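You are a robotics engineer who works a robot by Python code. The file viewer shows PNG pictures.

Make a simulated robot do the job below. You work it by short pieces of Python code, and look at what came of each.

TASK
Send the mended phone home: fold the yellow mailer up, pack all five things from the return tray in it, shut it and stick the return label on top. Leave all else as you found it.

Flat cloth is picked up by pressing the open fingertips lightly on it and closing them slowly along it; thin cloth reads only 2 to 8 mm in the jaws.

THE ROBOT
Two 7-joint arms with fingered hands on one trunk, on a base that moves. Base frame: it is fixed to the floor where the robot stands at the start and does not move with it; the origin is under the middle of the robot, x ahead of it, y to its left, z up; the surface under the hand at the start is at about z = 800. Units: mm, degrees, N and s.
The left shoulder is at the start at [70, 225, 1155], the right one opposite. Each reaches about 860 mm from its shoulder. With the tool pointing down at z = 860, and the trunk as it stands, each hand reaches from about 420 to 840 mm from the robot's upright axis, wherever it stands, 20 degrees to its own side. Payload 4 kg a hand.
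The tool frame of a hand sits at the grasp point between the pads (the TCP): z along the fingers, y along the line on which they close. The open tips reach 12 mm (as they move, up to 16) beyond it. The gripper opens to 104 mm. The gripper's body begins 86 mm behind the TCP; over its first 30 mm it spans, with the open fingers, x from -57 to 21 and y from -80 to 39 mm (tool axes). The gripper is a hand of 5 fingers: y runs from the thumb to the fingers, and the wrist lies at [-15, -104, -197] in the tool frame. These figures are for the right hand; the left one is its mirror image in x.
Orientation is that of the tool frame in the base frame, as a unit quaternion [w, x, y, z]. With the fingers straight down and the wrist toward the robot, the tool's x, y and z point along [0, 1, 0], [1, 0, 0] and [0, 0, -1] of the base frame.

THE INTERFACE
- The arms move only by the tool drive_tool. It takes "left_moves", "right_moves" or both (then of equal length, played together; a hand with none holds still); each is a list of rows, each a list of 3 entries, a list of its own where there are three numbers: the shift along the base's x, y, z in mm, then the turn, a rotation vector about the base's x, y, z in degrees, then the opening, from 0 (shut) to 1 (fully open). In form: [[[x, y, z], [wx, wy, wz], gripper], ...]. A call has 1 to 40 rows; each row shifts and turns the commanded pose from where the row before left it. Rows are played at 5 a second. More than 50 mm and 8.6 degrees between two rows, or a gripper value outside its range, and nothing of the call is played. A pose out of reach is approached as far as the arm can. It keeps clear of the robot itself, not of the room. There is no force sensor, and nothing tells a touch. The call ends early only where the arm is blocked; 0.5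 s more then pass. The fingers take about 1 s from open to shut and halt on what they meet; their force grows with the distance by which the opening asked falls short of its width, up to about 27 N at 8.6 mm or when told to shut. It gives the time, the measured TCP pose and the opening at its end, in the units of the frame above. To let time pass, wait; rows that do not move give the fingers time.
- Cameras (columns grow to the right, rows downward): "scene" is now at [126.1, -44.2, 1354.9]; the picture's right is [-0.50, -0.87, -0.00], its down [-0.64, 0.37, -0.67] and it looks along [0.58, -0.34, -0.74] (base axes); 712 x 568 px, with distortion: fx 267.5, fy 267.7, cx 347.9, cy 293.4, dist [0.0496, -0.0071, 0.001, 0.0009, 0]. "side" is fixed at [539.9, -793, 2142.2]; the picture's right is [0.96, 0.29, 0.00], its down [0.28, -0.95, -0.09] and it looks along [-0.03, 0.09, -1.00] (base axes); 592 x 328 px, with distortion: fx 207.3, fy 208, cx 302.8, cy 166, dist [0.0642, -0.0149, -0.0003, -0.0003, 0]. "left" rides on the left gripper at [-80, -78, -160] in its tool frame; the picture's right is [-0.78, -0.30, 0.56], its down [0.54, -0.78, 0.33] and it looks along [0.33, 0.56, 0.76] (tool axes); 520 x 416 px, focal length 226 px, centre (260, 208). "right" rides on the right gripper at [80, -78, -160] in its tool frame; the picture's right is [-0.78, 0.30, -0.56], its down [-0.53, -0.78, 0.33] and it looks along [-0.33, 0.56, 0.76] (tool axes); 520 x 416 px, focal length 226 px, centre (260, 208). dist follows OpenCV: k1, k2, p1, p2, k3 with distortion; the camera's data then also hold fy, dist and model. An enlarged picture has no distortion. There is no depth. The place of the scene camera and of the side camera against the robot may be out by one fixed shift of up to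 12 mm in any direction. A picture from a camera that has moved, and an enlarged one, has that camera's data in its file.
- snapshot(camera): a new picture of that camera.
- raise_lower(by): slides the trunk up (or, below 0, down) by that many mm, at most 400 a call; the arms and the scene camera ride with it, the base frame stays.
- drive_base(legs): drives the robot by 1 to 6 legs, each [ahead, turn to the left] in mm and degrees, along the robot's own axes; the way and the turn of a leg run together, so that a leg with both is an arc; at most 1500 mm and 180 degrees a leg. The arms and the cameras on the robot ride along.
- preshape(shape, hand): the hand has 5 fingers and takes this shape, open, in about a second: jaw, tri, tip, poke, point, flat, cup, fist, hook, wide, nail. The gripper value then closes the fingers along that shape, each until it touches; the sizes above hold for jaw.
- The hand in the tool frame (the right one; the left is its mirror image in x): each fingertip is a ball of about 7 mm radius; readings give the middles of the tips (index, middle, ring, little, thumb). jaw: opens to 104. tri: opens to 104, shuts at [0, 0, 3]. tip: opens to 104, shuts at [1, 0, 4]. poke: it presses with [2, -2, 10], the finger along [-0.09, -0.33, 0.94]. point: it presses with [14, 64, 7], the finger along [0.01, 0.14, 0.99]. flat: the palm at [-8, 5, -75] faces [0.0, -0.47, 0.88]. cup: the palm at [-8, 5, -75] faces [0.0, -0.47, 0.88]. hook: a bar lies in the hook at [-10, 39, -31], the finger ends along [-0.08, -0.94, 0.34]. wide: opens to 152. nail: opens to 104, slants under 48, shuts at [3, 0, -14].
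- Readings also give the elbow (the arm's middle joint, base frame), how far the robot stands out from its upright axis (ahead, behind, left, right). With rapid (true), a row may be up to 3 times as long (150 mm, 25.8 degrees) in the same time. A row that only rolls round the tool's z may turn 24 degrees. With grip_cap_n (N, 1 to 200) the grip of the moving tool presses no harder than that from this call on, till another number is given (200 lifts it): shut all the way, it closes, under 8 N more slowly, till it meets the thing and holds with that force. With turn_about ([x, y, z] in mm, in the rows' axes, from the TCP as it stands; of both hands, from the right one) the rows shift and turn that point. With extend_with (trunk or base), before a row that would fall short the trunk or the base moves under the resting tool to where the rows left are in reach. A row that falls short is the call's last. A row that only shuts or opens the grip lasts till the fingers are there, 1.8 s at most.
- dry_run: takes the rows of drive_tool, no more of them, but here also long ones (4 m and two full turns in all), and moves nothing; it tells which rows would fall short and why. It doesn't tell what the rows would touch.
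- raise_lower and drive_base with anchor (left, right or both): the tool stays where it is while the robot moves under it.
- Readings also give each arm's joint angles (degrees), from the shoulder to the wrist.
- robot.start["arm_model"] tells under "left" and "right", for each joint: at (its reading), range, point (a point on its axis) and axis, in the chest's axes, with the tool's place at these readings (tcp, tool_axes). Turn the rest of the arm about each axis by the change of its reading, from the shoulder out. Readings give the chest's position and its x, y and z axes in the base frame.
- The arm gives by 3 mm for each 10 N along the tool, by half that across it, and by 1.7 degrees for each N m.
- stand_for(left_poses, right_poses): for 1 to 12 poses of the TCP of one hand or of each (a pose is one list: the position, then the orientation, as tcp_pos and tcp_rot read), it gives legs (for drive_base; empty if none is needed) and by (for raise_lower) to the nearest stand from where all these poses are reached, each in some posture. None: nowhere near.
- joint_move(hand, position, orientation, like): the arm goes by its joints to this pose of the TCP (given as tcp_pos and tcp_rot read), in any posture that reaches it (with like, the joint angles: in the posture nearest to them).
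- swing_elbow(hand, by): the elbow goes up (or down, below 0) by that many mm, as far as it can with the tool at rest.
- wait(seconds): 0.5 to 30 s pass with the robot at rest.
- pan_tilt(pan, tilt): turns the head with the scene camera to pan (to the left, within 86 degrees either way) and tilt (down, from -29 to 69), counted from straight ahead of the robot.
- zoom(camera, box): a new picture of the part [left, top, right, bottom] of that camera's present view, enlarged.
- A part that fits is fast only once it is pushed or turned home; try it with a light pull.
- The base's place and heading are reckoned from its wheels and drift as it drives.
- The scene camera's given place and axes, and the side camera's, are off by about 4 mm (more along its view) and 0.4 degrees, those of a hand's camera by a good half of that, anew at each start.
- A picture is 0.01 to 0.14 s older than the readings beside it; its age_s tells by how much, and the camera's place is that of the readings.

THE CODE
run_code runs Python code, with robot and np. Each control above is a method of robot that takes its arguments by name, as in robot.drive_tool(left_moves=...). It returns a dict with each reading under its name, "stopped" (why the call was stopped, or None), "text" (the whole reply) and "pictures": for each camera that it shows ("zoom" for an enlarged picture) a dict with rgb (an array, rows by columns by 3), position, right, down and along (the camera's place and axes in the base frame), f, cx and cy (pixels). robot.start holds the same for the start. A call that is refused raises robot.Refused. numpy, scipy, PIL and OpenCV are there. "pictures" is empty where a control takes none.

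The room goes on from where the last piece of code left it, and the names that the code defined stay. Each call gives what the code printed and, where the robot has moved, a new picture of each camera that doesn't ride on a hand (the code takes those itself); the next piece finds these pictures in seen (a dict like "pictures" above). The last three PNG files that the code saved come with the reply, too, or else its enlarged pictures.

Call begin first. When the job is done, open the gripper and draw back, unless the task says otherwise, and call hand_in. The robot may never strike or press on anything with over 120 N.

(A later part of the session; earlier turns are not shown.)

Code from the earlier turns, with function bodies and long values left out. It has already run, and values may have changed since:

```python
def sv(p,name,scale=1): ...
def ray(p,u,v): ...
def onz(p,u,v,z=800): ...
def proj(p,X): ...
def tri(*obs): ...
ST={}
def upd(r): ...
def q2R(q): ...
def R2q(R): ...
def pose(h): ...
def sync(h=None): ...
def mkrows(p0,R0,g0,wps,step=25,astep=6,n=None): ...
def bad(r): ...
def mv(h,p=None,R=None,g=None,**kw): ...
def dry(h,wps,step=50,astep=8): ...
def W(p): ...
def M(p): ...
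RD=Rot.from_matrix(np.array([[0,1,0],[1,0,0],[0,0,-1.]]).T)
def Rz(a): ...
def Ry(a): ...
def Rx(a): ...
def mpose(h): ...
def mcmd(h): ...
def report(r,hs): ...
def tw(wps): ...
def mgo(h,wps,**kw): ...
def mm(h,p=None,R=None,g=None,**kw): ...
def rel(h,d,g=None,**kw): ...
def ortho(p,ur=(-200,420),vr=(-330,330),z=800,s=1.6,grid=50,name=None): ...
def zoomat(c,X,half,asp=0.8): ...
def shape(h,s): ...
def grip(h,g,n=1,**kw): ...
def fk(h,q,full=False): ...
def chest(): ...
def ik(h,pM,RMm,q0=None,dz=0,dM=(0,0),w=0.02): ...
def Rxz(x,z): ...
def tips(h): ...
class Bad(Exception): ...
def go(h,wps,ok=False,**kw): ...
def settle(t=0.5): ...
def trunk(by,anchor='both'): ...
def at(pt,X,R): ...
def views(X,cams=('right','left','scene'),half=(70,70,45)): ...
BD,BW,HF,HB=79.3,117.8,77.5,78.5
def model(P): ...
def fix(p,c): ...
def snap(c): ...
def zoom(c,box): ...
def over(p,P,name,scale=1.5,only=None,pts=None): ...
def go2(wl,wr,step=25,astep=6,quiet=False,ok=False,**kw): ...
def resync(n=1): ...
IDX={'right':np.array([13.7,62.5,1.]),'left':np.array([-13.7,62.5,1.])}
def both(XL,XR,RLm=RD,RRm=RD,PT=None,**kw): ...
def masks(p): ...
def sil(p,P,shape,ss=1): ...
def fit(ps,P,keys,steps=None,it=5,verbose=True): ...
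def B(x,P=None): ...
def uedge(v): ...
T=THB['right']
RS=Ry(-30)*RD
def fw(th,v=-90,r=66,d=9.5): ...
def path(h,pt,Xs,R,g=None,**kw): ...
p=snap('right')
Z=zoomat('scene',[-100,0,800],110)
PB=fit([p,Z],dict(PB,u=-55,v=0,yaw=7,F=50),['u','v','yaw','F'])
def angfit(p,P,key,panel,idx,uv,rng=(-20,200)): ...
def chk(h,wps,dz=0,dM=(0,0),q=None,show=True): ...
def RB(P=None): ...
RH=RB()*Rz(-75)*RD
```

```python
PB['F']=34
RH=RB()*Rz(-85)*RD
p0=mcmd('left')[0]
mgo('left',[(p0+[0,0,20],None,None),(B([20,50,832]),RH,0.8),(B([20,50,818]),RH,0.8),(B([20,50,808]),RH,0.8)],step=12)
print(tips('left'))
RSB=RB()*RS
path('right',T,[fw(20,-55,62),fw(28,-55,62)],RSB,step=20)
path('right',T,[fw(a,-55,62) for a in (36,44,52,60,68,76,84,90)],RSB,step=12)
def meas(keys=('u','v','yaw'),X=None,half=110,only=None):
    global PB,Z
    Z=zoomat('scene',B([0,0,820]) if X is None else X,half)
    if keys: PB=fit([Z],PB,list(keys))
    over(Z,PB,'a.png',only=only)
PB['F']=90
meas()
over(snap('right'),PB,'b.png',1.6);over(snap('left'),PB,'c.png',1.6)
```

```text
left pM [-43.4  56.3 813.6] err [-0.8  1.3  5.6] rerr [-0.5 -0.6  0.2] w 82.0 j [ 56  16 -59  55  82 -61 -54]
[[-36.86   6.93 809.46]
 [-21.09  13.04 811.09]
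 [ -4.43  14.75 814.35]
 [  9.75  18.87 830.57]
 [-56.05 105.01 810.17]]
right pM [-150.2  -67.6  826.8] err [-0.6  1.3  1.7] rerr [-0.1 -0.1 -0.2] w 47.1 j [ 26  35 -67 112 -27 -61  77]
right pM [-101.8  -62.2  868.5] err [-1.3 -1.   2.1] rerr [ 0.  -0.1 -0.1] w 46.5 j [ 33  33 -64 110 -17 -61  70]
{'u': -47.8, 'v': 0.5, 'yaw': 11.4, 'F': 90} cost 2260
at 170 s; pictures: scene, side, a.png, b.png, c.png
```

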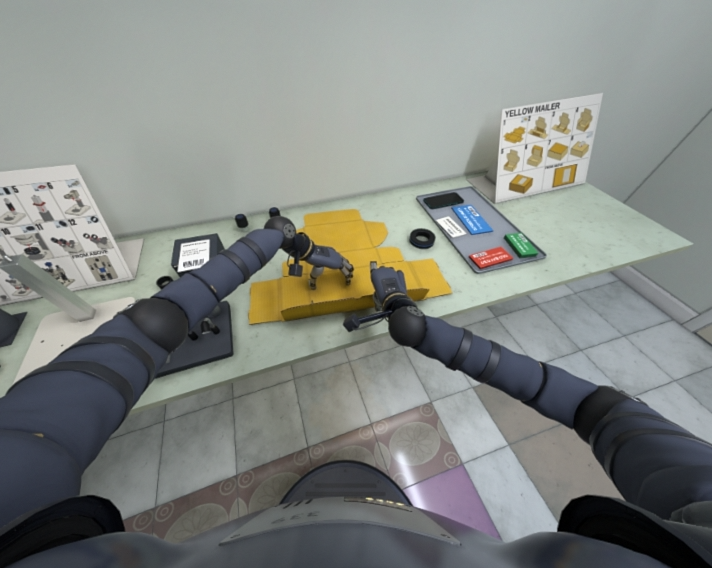

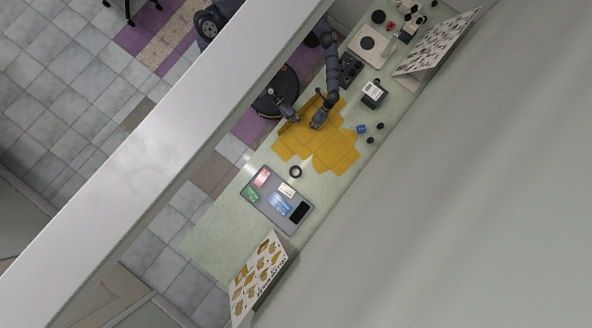

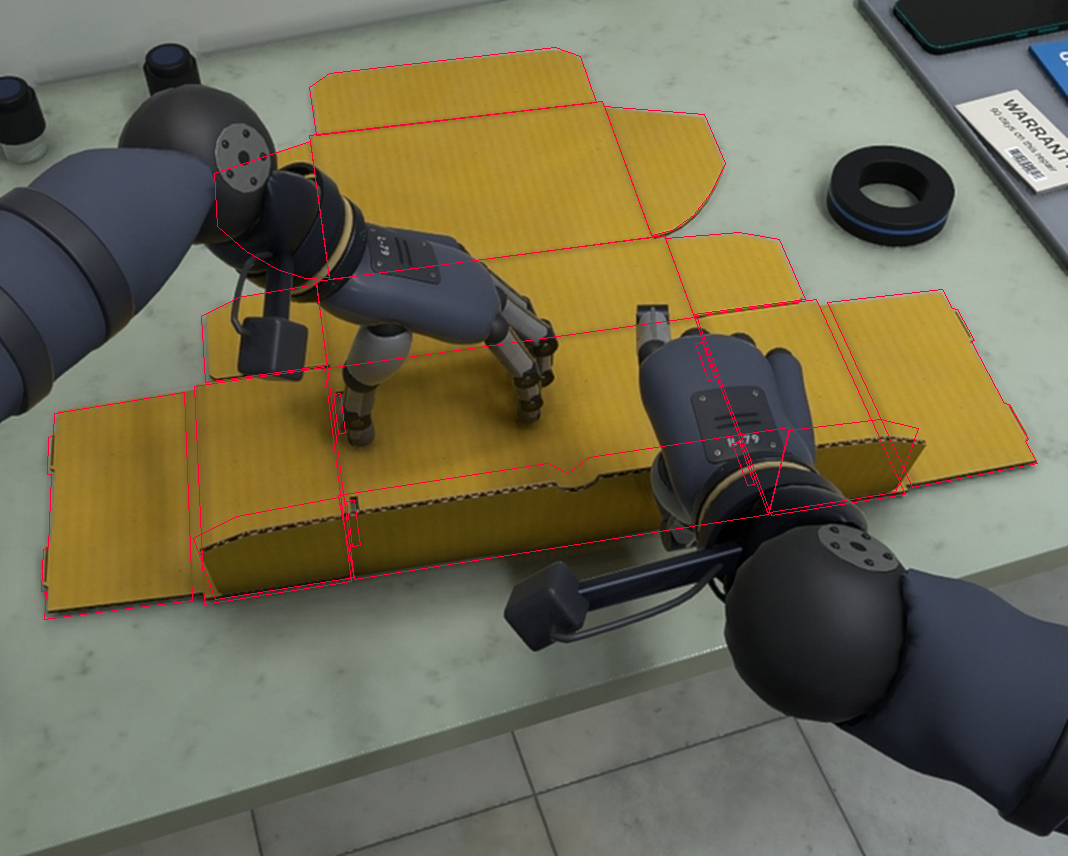

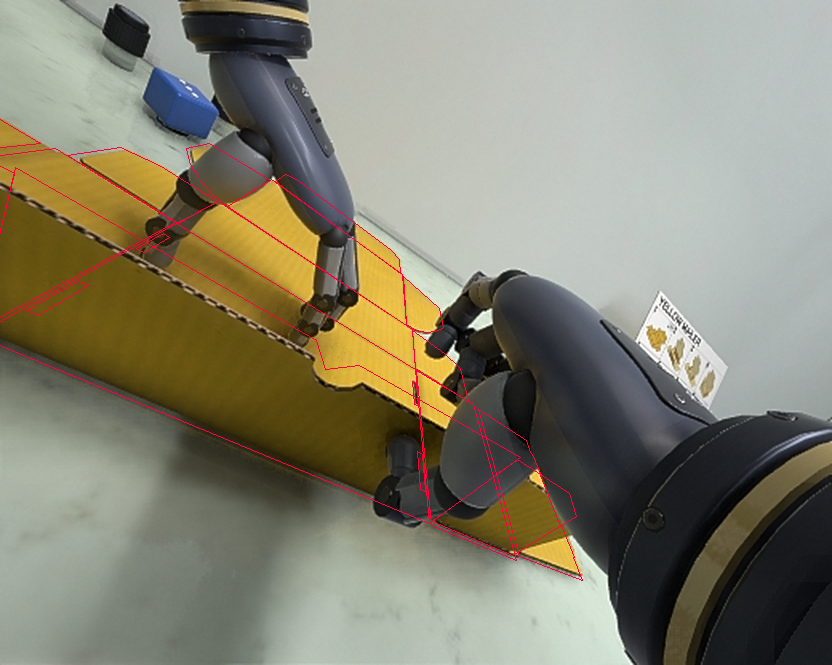

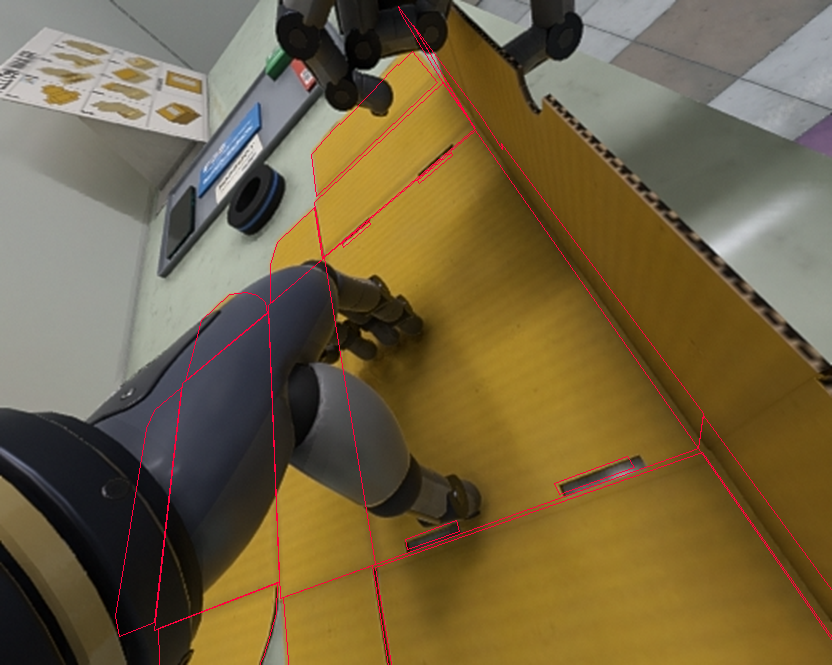

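```python
print(angfit(Z,PB,'F','FR',2,(924/1.5,441/1.5)),angfit(Z,PB,'F','FL',2,(201/1.5,549/1.5)))
path('right',T,[fw(a,-55,62) for a in (70,55,40,25)],RSB,step=15)
path('right',T,[B([-165,-55,830]),B([-165,-55,910])],RSB,step=25)
upd(robot.wait(seconds=1))
PB['F']=55
meas()
print(tips('left'))
```

```text
(np.float64(81.5), np.float64(0.3)) (np.float64(83.5), np.float64(4.6))
right pM [-139.6  -77.6  824.5] err [ 0.4 -0.8  2.5] rerr [-0.1 -0.2  0. ] w 46.3 j [ 26  36 -66 111 -26 -59  77]
right pM [-165.5  -82.1  915.3] err [-0.5 -0.2  1.9] rerr [-0.1 -0.2  0. ] w 46.3 j [ 30  40 -63 128 -16 -71  68]
{'u': -42.8, 'v': -0.8, 'yaw': 14.8, 'F': 55} cost 12402
[[-36.91   7.88 808.69]
 [-20.07  11.   810.2 ]
 [ -3.61  15.06 813.41]
 [ 10.53  19.15 829.68]
 [-53.84 103.03 809.15]]
at 175 s; pictures: scene, side, a.png
```

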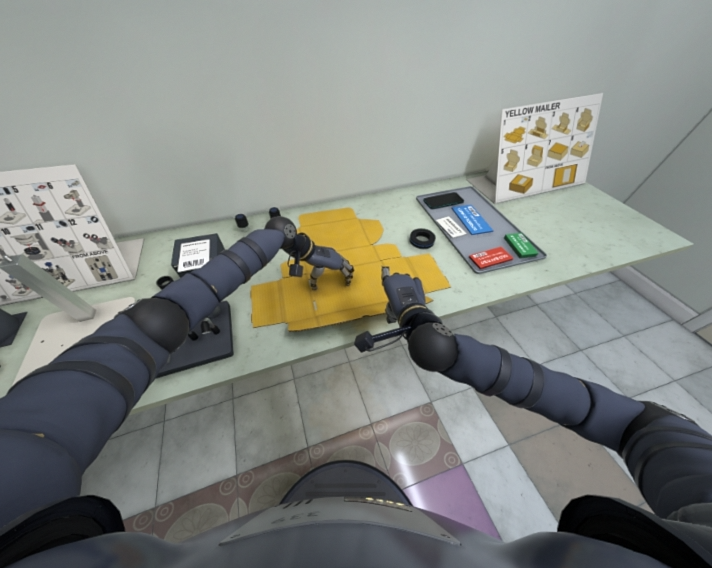

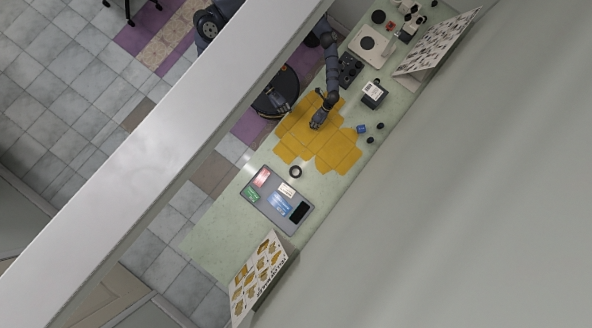

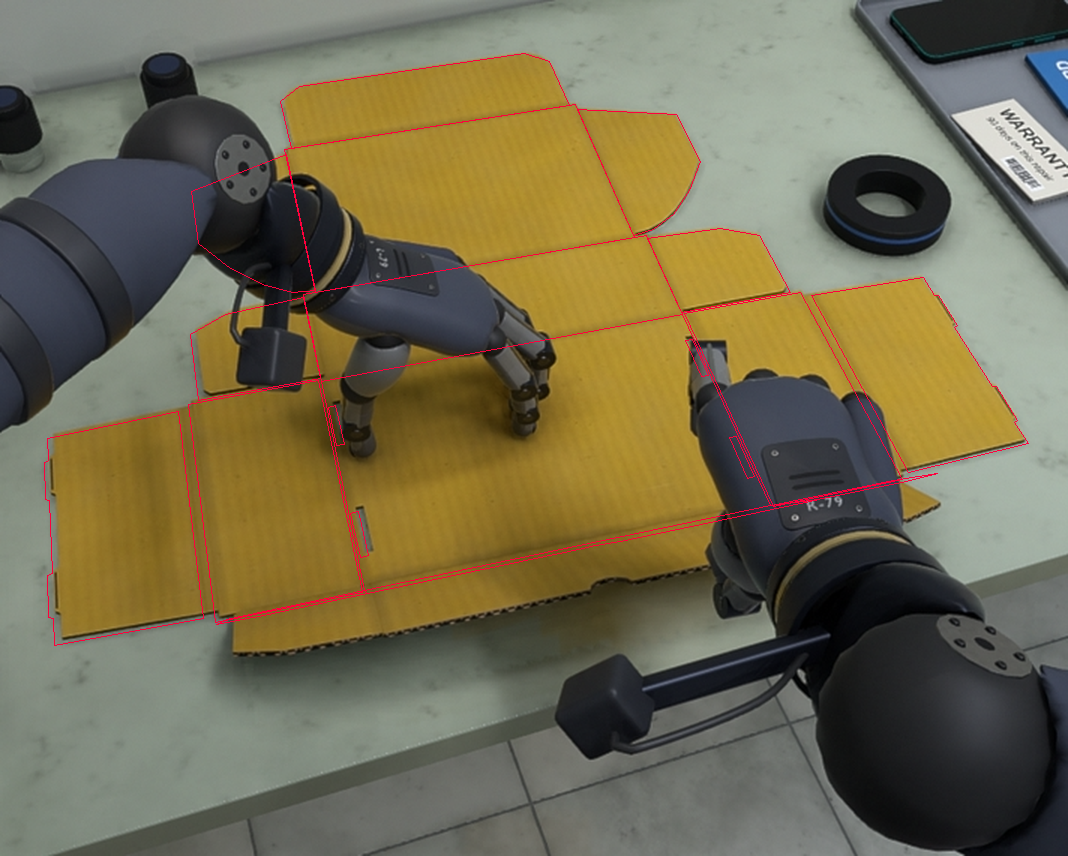

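```python
print(angfit(Z,PB,'F','FR',2,(941/1.5,504/1.5)),angfit(Z,PB,'F','FL',2,(234/1.5,654/1.5)))
p0=mcmd('left')[0]
mgo('left',[(p0+[0,0,30],None,None),(p0+[0,20,120],None,None),([-100,330,960],Rz(-20)*RD,None)],step=25)
PB['F']=36
meas(X=[30,30,800],half=150)
Z0=zoom('side',[300,80,400,180]); sv(Z0,'b.png',1.5)
```

```text
(np.float64(39.0), np.float64(0.9)) (np.float64(39.0), np.float64(7.5))
left pM [-101.3  336.2  959. ] err [-1.3  6.2 -1. ] rerr [ 0.  -0.6 -0.3] w 81.9 j [ 49  63 -47 101  67 -62  11]
{'u': -41.0, 'v': -0.8, 'yaw': 14.8, 'F': 36} cost 1692
at 179 s; pictures: scene, side, a.png, b.png
```

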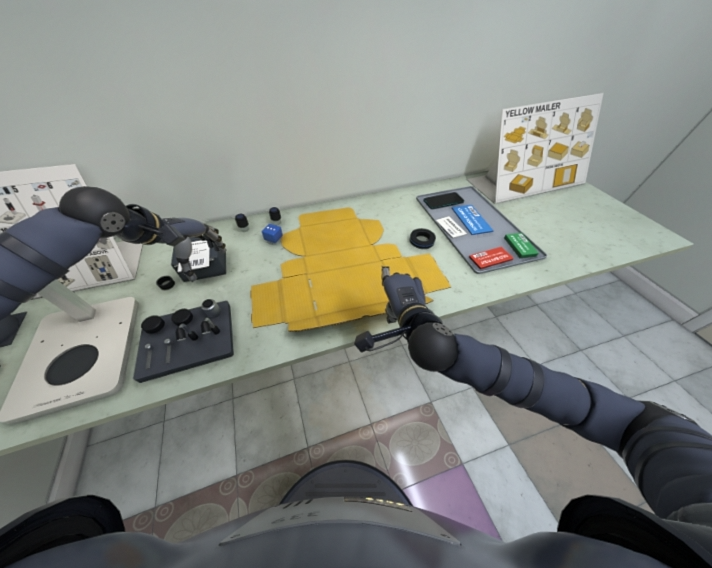

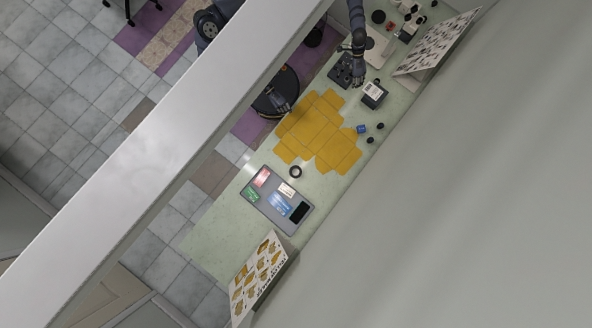

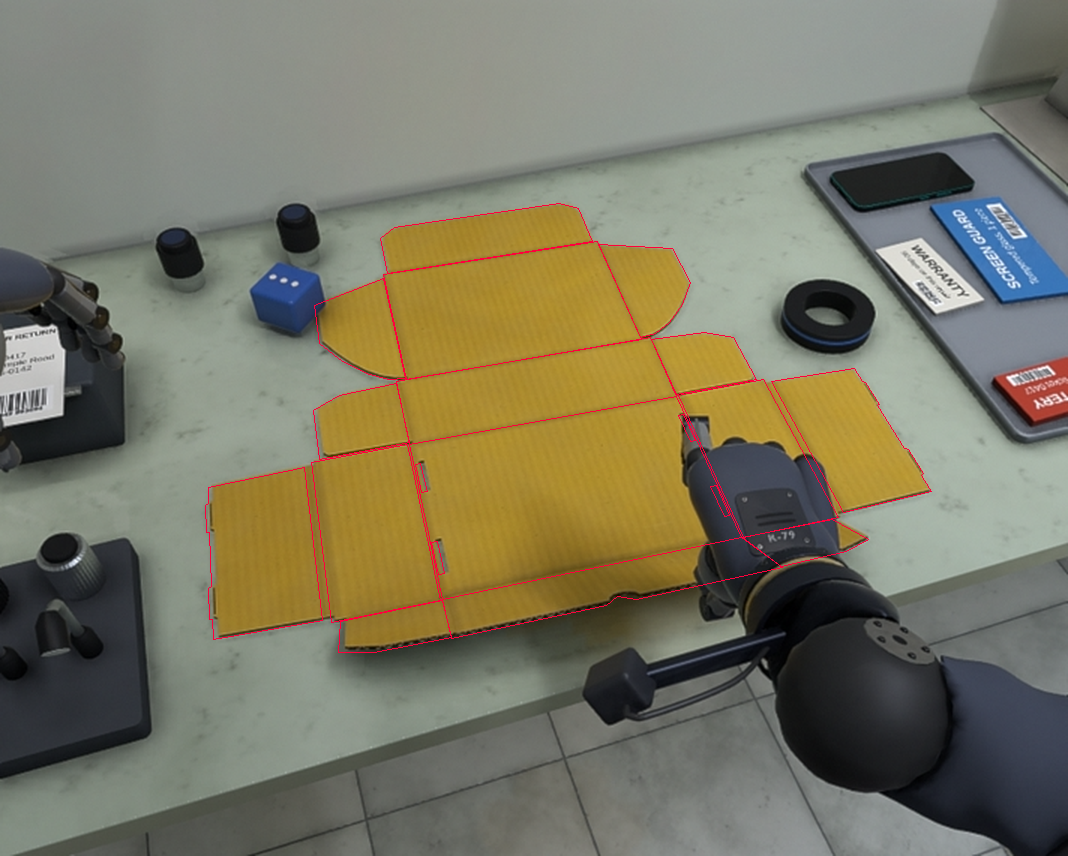

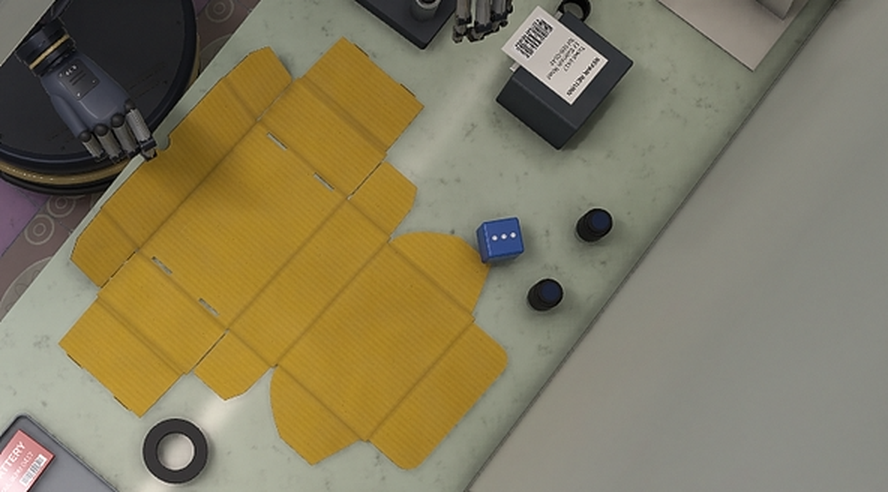

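```python
PB['F']=39
mm('right',mcmd('right')[0]+[-30,0,10]); shape('right','jaw'); resync()
def wallpose(th,v,r,P=None):
    return B(np.array([-BD-r*np.cos(np.radians(th)),v,801+r*np.sin(np.radians(th))]),P), RB(P)*Ry(th-90)*RD
p1,R1=wallpose(39,-25,125);p2,_=wallpose(39,-25,60)
chk('right',[(p1,R1),(p2,R1)])
mgo('right',[(p1+[0,0,20],R1,0.28),(p1,R1,0.28),(p2,R1,0.28)],step=20)
over(snap('right'),PB,'b.png',1.6)
grip('right',0.0,2,grip_cap_n=12)
print(ST['right_width'],ST['right_fingertips'])
over(snap('right'),PB,'c.png',1.6)
```

```text
right pM [-195.7  -81.8  924.8] err [-0.7  0.1  1.4] rerr [-0.1 -0.3 -0. ] w 46.3 j [ 28  41 -64 134 -18 -76  68]
left offset [-0.6  4.5 -0.3]
right offset [-0.6  0.3  1.4]
right [-205.  -70.  880.] [ 20  44 -76 121 -62 -60  97] 0.0 elbow [-503. -432.  979.] wrist [-413. -140.  923.]
right [-156.  -57.  839.] [ 24  38 -75 107 -63 -55 104] 0.0 elbow [-481. -403.  964.] wrist [-364. -127.  882.]
right pM [-154.6  -57.2  838.1] err [ 1.8 -0.1 -0.7] rerr [0.2 0.1 0.1] w 30.6 j [ 19  36 -69 107 -65 -51 102]
0.0 [[5.7, 4.4, 4.6], [-9.8, 3.7, 3.7], [-27.7, 3.6, -0.4], [-43.8, 2.7, -10.8], [0.3, -8.7, 2.6]]
at 186 s; pictures: scene, side, b.png, c.png
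```

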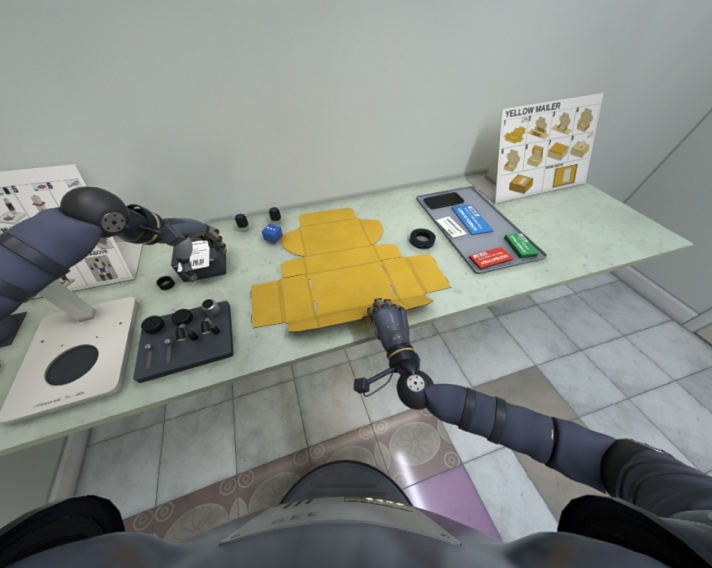

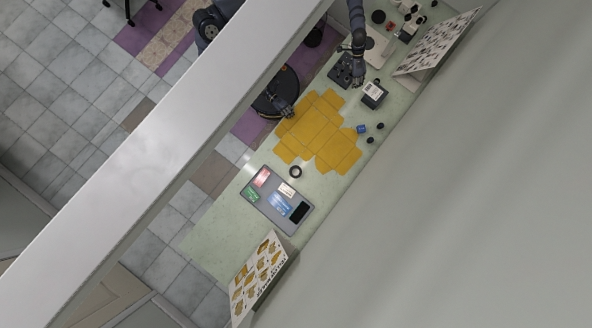

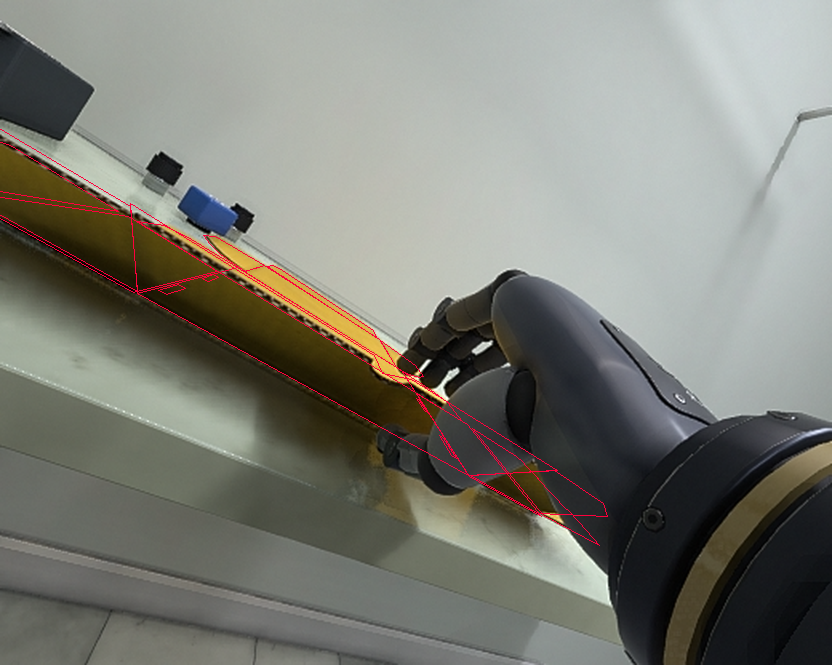

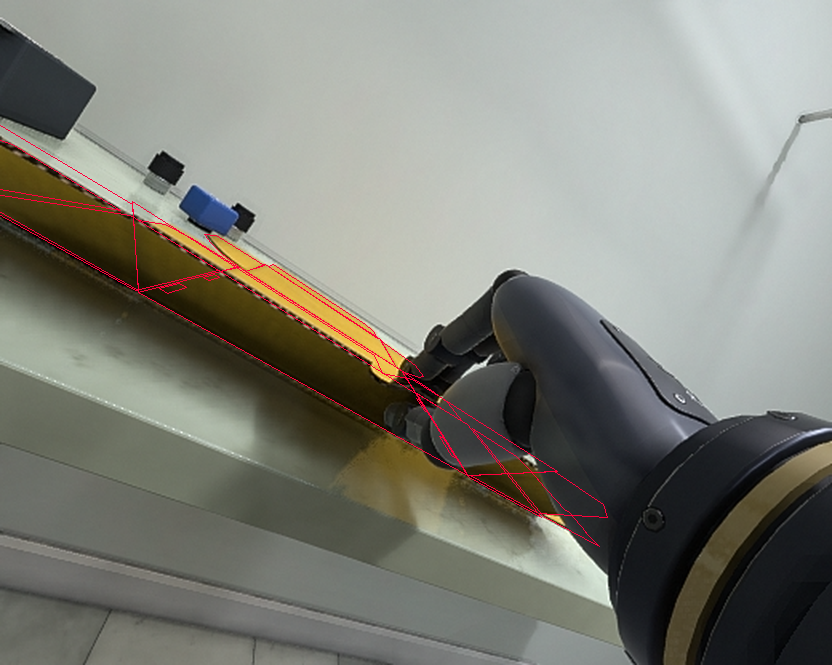

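```python
P1=dict(PB,u=-48,v=-3,yaw=12);P2=dict(PB,u=-60,v=0,yaw=0)
mgo('right',[(*wallpose(39,-25,60,P1),0),(*wallpose(39,-25,60,P2),0)],step=6,astep=2)
PB=dict(P2); meas(X=[30,0,800],half=150)
```

```text
right pM [-185.3  -24.5  838.7] err [ 0.6  0.5 -0.1] rerr [-0.1  0.1  0.3] w 0.0 j [ 13  23 -69 105 -68 -69  91]
{'u': -62.5, 'v': -2.5, 'yaw': -1.3, 'F': 39} cost 1688
at 187 s; pictures: scene, side, a.png
```

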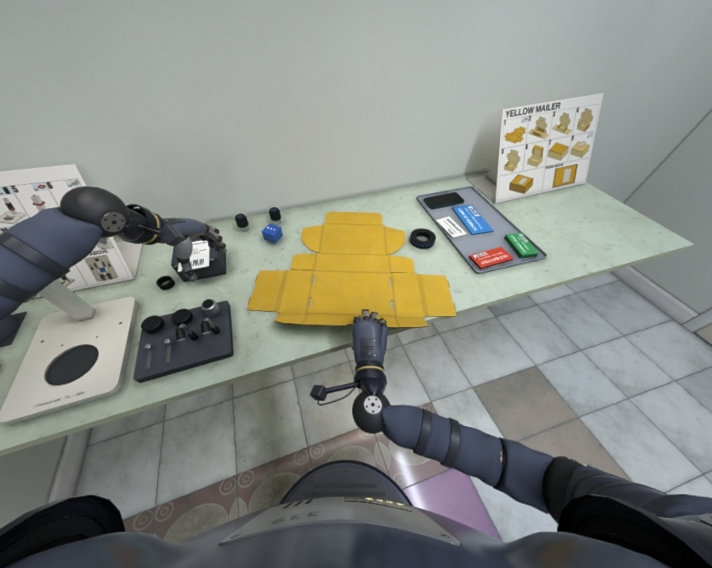

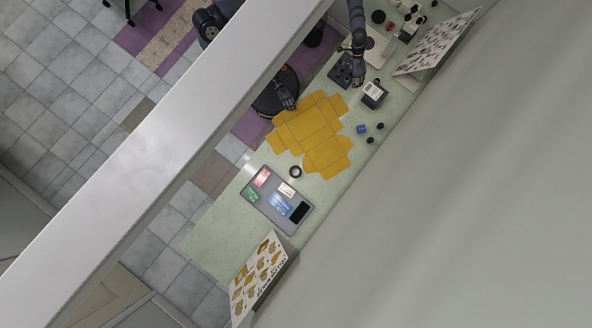

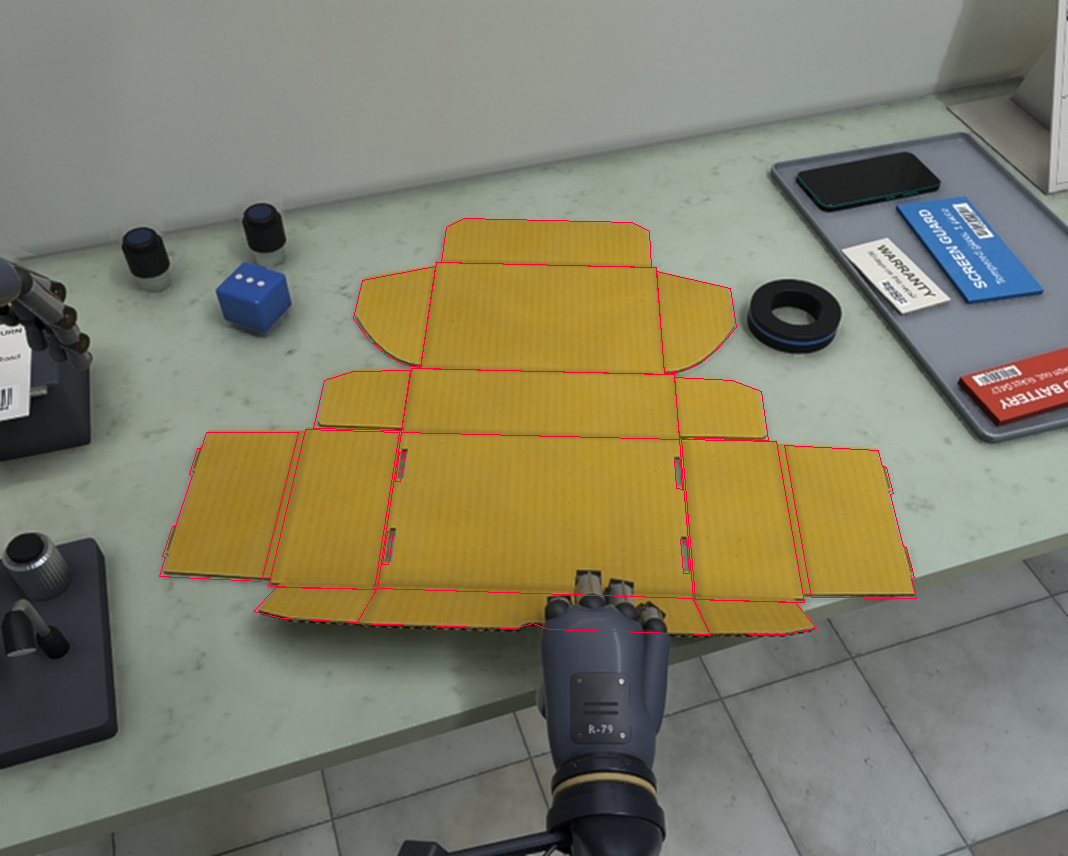

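```python
grip('right',0.3,2)
p1,R1=wallpose(39,-25,125)
mm('right',p1,R1,step=20)
mm('right',p1+[-20,0,40],R1,step=20)
shape('right','point')
I=IDX['right']; RP=RB()*Rz(10)*Ry(-45)*RD
RH=RB()*Rz(-88)*RD
chk('right',[(at(I,fw(a,0,58,8),RP),RP) for a in (25,90,130)]); chk('left',[(B([15,0,808]),RH)])
```

```text
right pM [-239.   -22.5  877.6] err [ 0.5  1.  -2.1] rerr [0.1 0.3 0.2] w 29.4 j [  8  24 -72 117 -70 -76  82]
right pM [-258.7  -24.4  918.8] err [ 0.7 -1.  -0.9] rerr [0.1 0.3 0.2] w 29.4 j [  7  23 -72 126 -70 -79  74]
right [-240.  -20.  775.] [  9  28 -74 104 -70 -63  97] 0.0 elbow [-543. -354.  913.] wrist [-449.  -67.  840.]
right [-192.  -21.  816.] [ 15  28 -70 108 -60 -61  90] 0.0 elbow [-512. -355.  921.] wrist [-401.  -68.  881.]
right [-153.  -22.  807.] [ 18  26 -69 101 -58 -57  92] 0.0 elbow [-493. -346.  923.] wrist [-361.  -69.  873.]
left [-48.  -3. 808.] [ 59   2 -55  39  80 -68 -70] 0.1 elbow [-312.  234. 1050.] wrist [ -34.  102. 1005.]
at 193 s; pictures: scene, side
```

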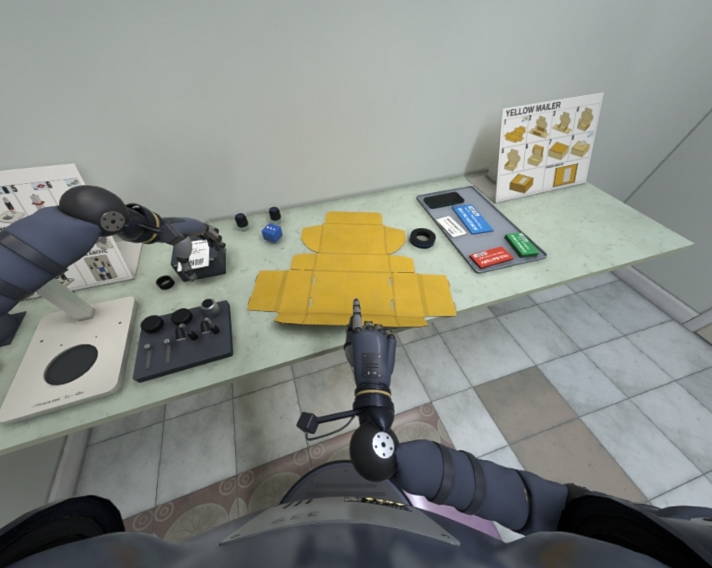

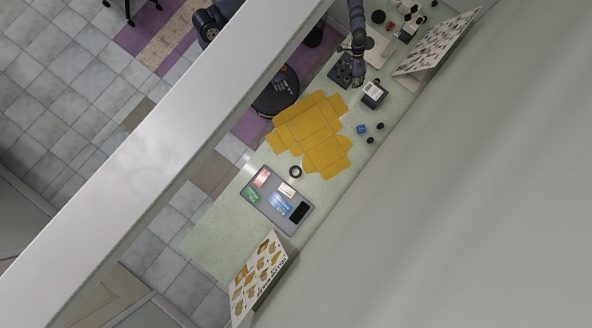

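```python
go2([(B([15,0,930]),RH,1.0),(B([15,0,825]),RH,1.0)],[(at(I,B([-185,0,880]),RP),RP,None),(at(I,B([-175,0,822]),RP),RP,None)],step=30,astep=8)
resync()
mm('left',B([15,0,808]),RH,step=10); print(tips('left'))
path('right',I,[fw(a,0,60,8) for a in (28,38,48,58,68,78,88,96,104,112,120)],RP,step=12)
PB['F']=120
meas(); over(snap('right'),PB,'b.png',1.6)
Z1=Z
path('right',I,[fw(a,0,60,8) for a in (110,95,80,65,50,35)],RP,step=15)
upd(robot.wait(seconds=1))
PB['F']=80
Z=zoomat('scene',B([0,0,820]),110); PB=fit([Z],PB,['u','v','yaw']); over(Z,PB,'c.png')
```

```text
left pM [-48.5  -6.3 826. ] err [-1.  -3.5  1. ] rerr [ 0.1 -0.1  0.2] w 97.2 j [ 61   4 -60  42  84 -68 -66]
right pM [-278.8  -19.1  778.7] err [ 1.  -0.2  0.2] rerr [ 0.2 -0.2 -0.3] w 0.1 j [  5  29 -76 107 -74 -67  97]
left offset [-0.8 -3.2  1.1]
right offset [ 0.8 -0.   0.2]
left pM [-46.7  -3.6 812.8] err [ 0.8 -0.7  4.8] rerr [-0.8 -0.3  0.2] w 97.0 j [ 60   4 -59  40  85 -67 -70]
[[-52.04 -63.11 809.85]
 [-34.73 -63.84 810.55]
 [-17.27 -62.15 813.11]
 [ -3.08 -60.49 832.46]
 [-48.19  54.98 810.52]]
right pM [-164.   -20.9  815.9] err [-3.   0.6  2.4] rerr [-0.3 -0.2  0.6] w 0.1 j [ 18  27 -69 104 -58 -58  91]
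{'u': -54.2, 'v': 1.2, 'yaw': -3.9, 'F': 120} cost 1870
right pM [-229.9  -11.5  785.8] err [-0.6 -1.5  0.4] rerr [-0.2  0.2  0.5] w 96.0 j [ 11  27 -74 104 -67 -63  95]
{'u': -54.8, 'v': 1.2, 'yaw': -3.9, 'F': 80} cost 1854
at 208 s; pictures: scene, side, a.png, b.png, c.png
```

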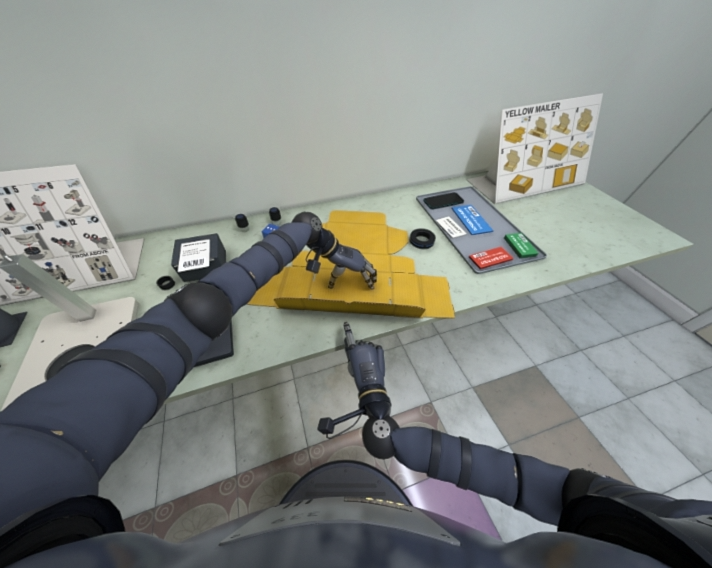

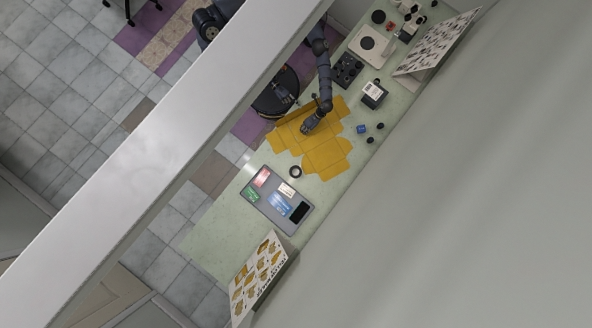

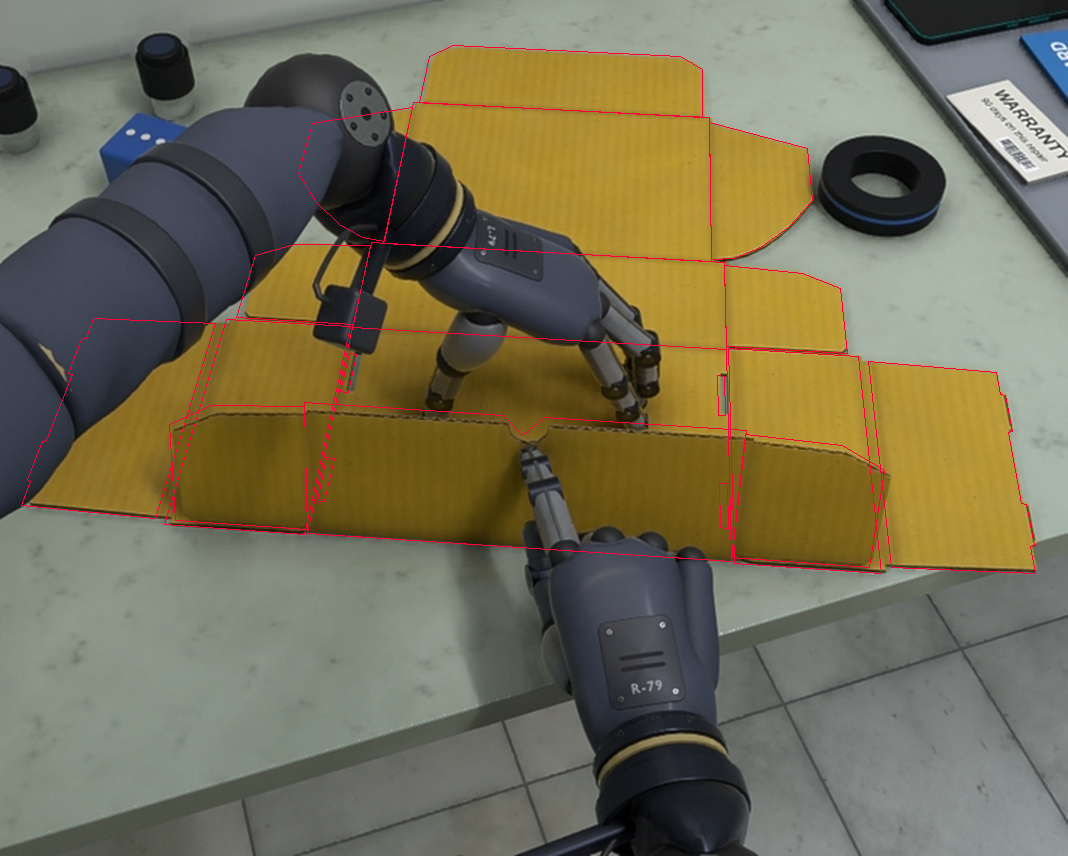

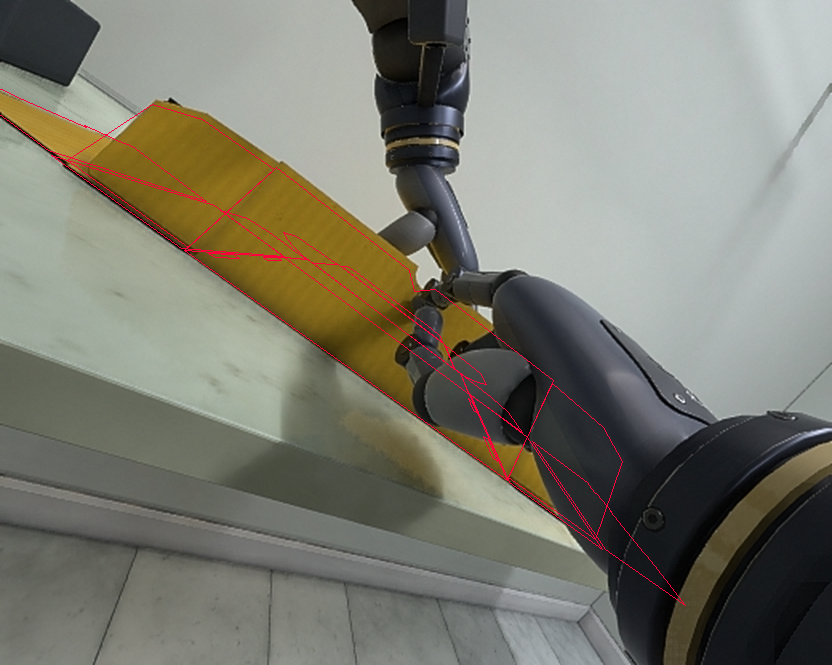

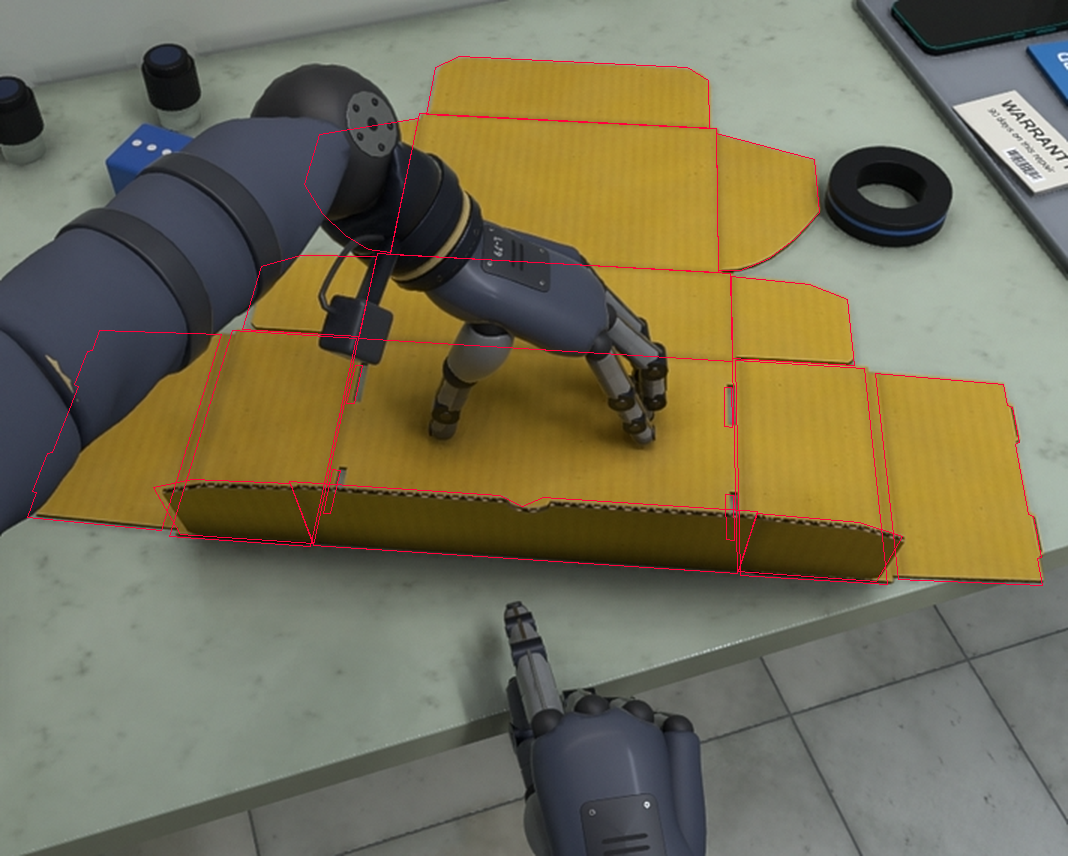

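```python
print(angfit(Z1,dict(PB),'F','FR',2,(886/1.5,478/1.5)),angfit(Z,PB,'F','FR',2,(902/1.5,541/1.5)),angfit(Z,PB,'F','FL',2,(163/1.5,492/1.5)))
RH=RB()*Rz(-88)*RD
mgo('left',[(mcmd('left')[0]+[0,0,14],None,None),(B([24,5,822]),RH,None),(B([24,5,807]),RH,None)],step=12); print(tips('left'))
RP=RB()*Rz(10)*Ry(-45)*RD
path('right',I,[fw(a,-22,62,8) for a in (50,65,78,92,106,120,131,131,118,100,80,60)],RP,step=20)
upd(robot.wait(seconds=1))
PB['F']=90
meas(); over(snap('right'),PB,'b.png',1.6);over(snap('left'),PB,'c.png',1.6)
```

```text
(np.float64(112.5), np.float64(1.1)) (np.float64(77.5), np.float64(0.1)) (np.float64(79.0), np.float64(7.2))
left pM [-28.2   5.2 811.9] err [2.2 0.6 4.9] rerr [-1.2 -0.2 -0. ] w 95.7 j [ 66  -3 -61  20  93 -68 -84]
[[-36.43 -54.05 809.37]
 [-20.52 -53.99 809.42]
 [ -1.64 -54.77 812.58]
 [ 12.64 -53.66 831.9 ]
 [-27.31  64.23 809.31]]
right pM [-216.6  -31.6  805.5] err [-0.1 -0.6 -1.7] rerr [-0.3  0.1  0.1] w 96.0 j [ 11  29 -71 108 -64 -65  92]
{'u': -51.8, 'v': 0.2, 'yaw': -4.1, 'F': 90} cost 1941
at 218 s; pictures: scene, side, a.png, b.png, c.png
```

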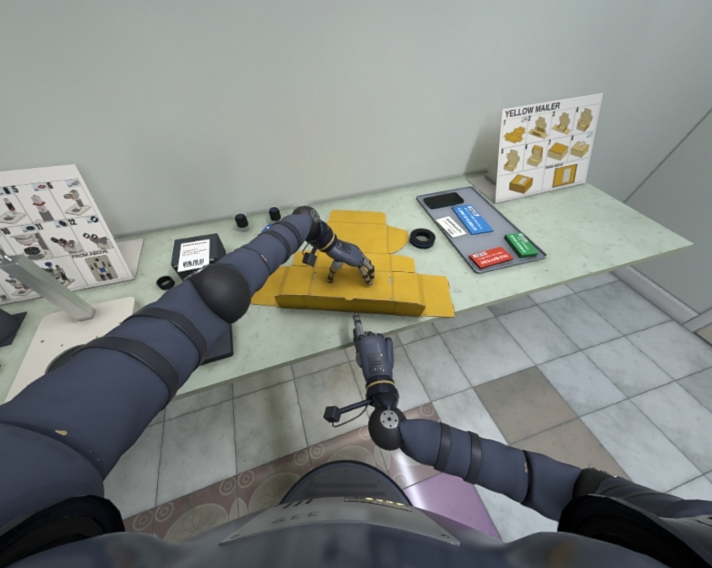

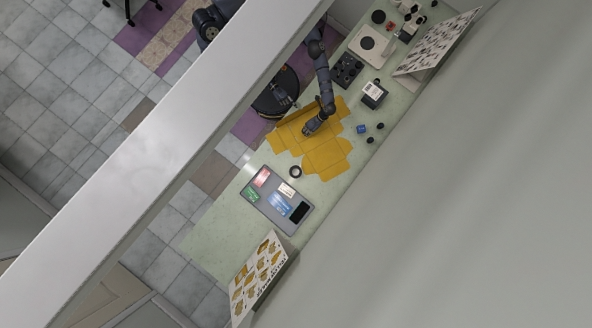

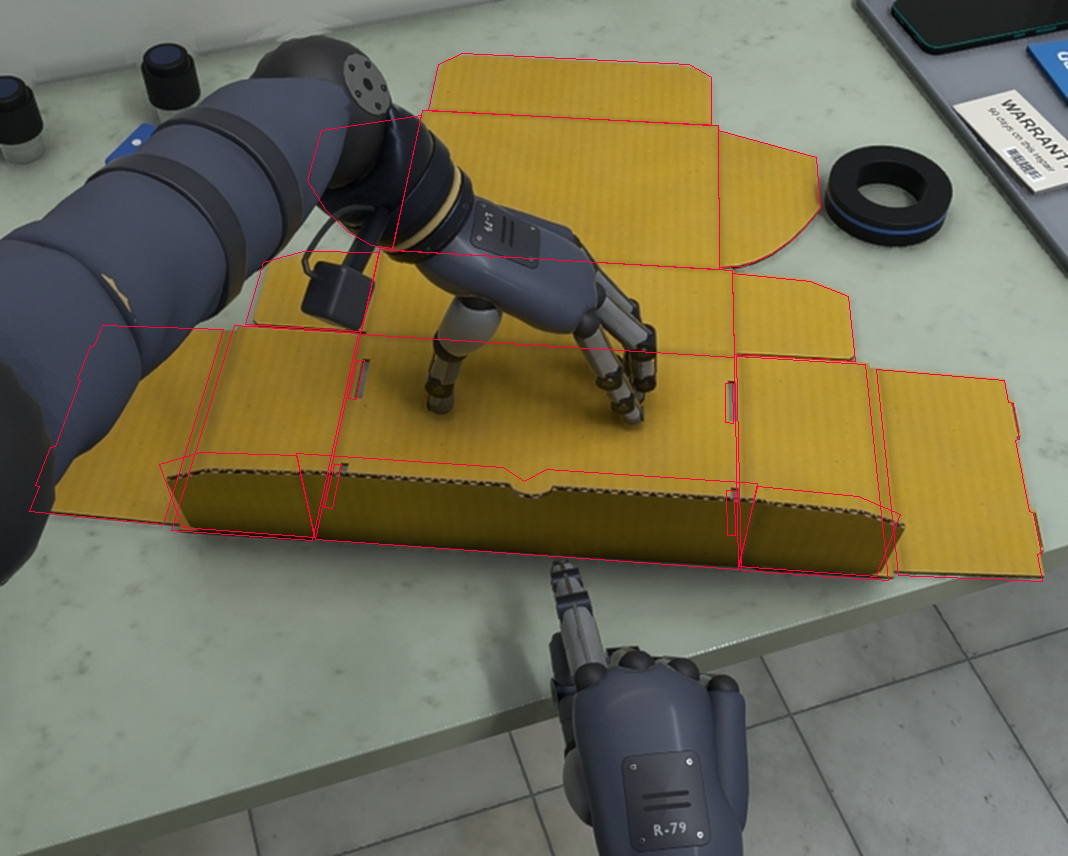

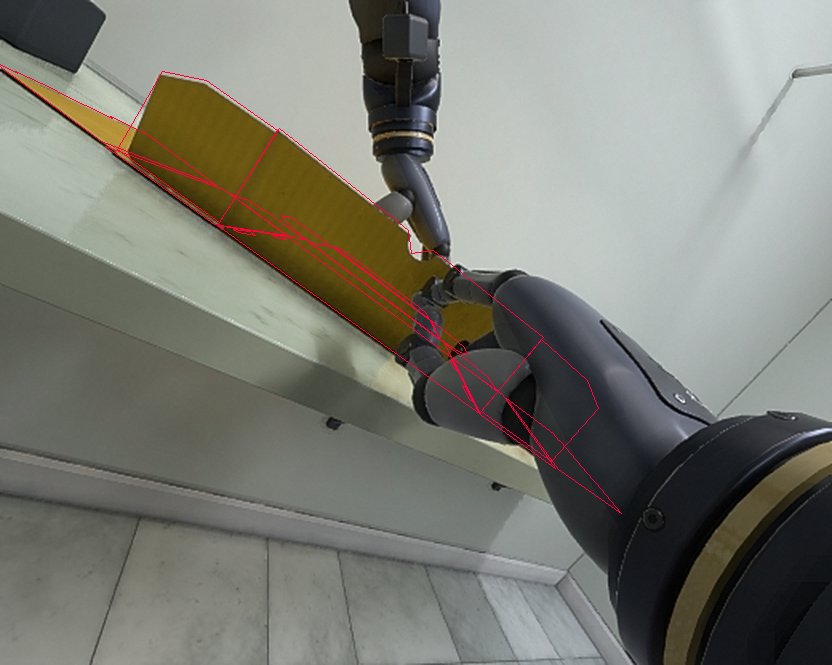

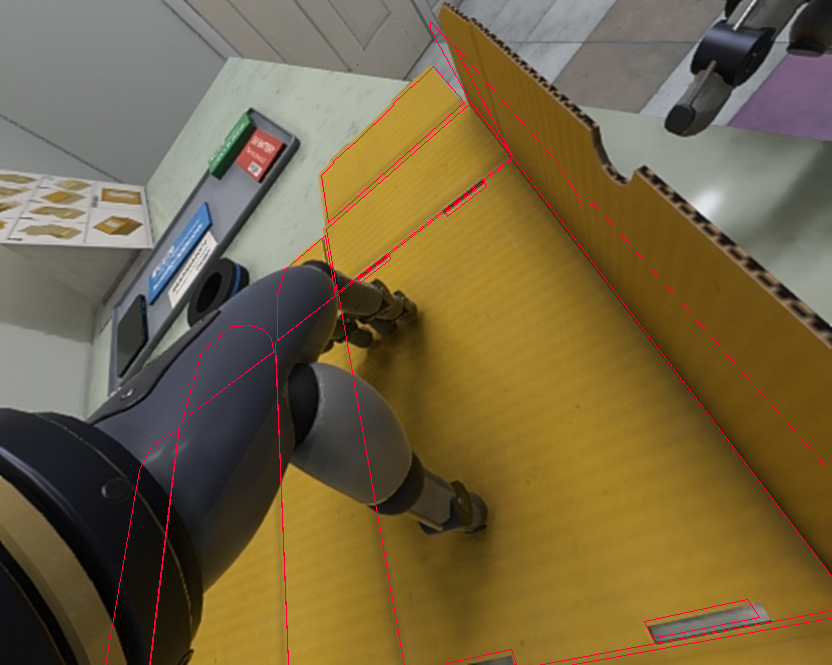

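```python
print(angfit(Z,PB,'F','FR',2,(904/1.5,526/1.5)))
path('right',I,[fw(a,-22,62,8) for a in (78,92,106,120,132,141,141,141,125,105,85,65)],RP,step=20)
upd(robot.wait(seconds=1))
PB['F']=90
meas(); over(snap('left'),PB,'c.png',1.6)
```

```text
(np.float64(83.0), np.float64(1.6))
right pM [-210.1  -32.9  811. ] err [-1.1 -1.   0.7] rerr [-0.3  0.1  0.1] w 0.0 j [ 12  29 -71 108 -63 -64  91]
{'u': -51.8, 'v': 0.2, 'yaw': -3.9, 'F': 90} cost 1848
at 225 s; pictures: scene, side, a.png, c.png
```

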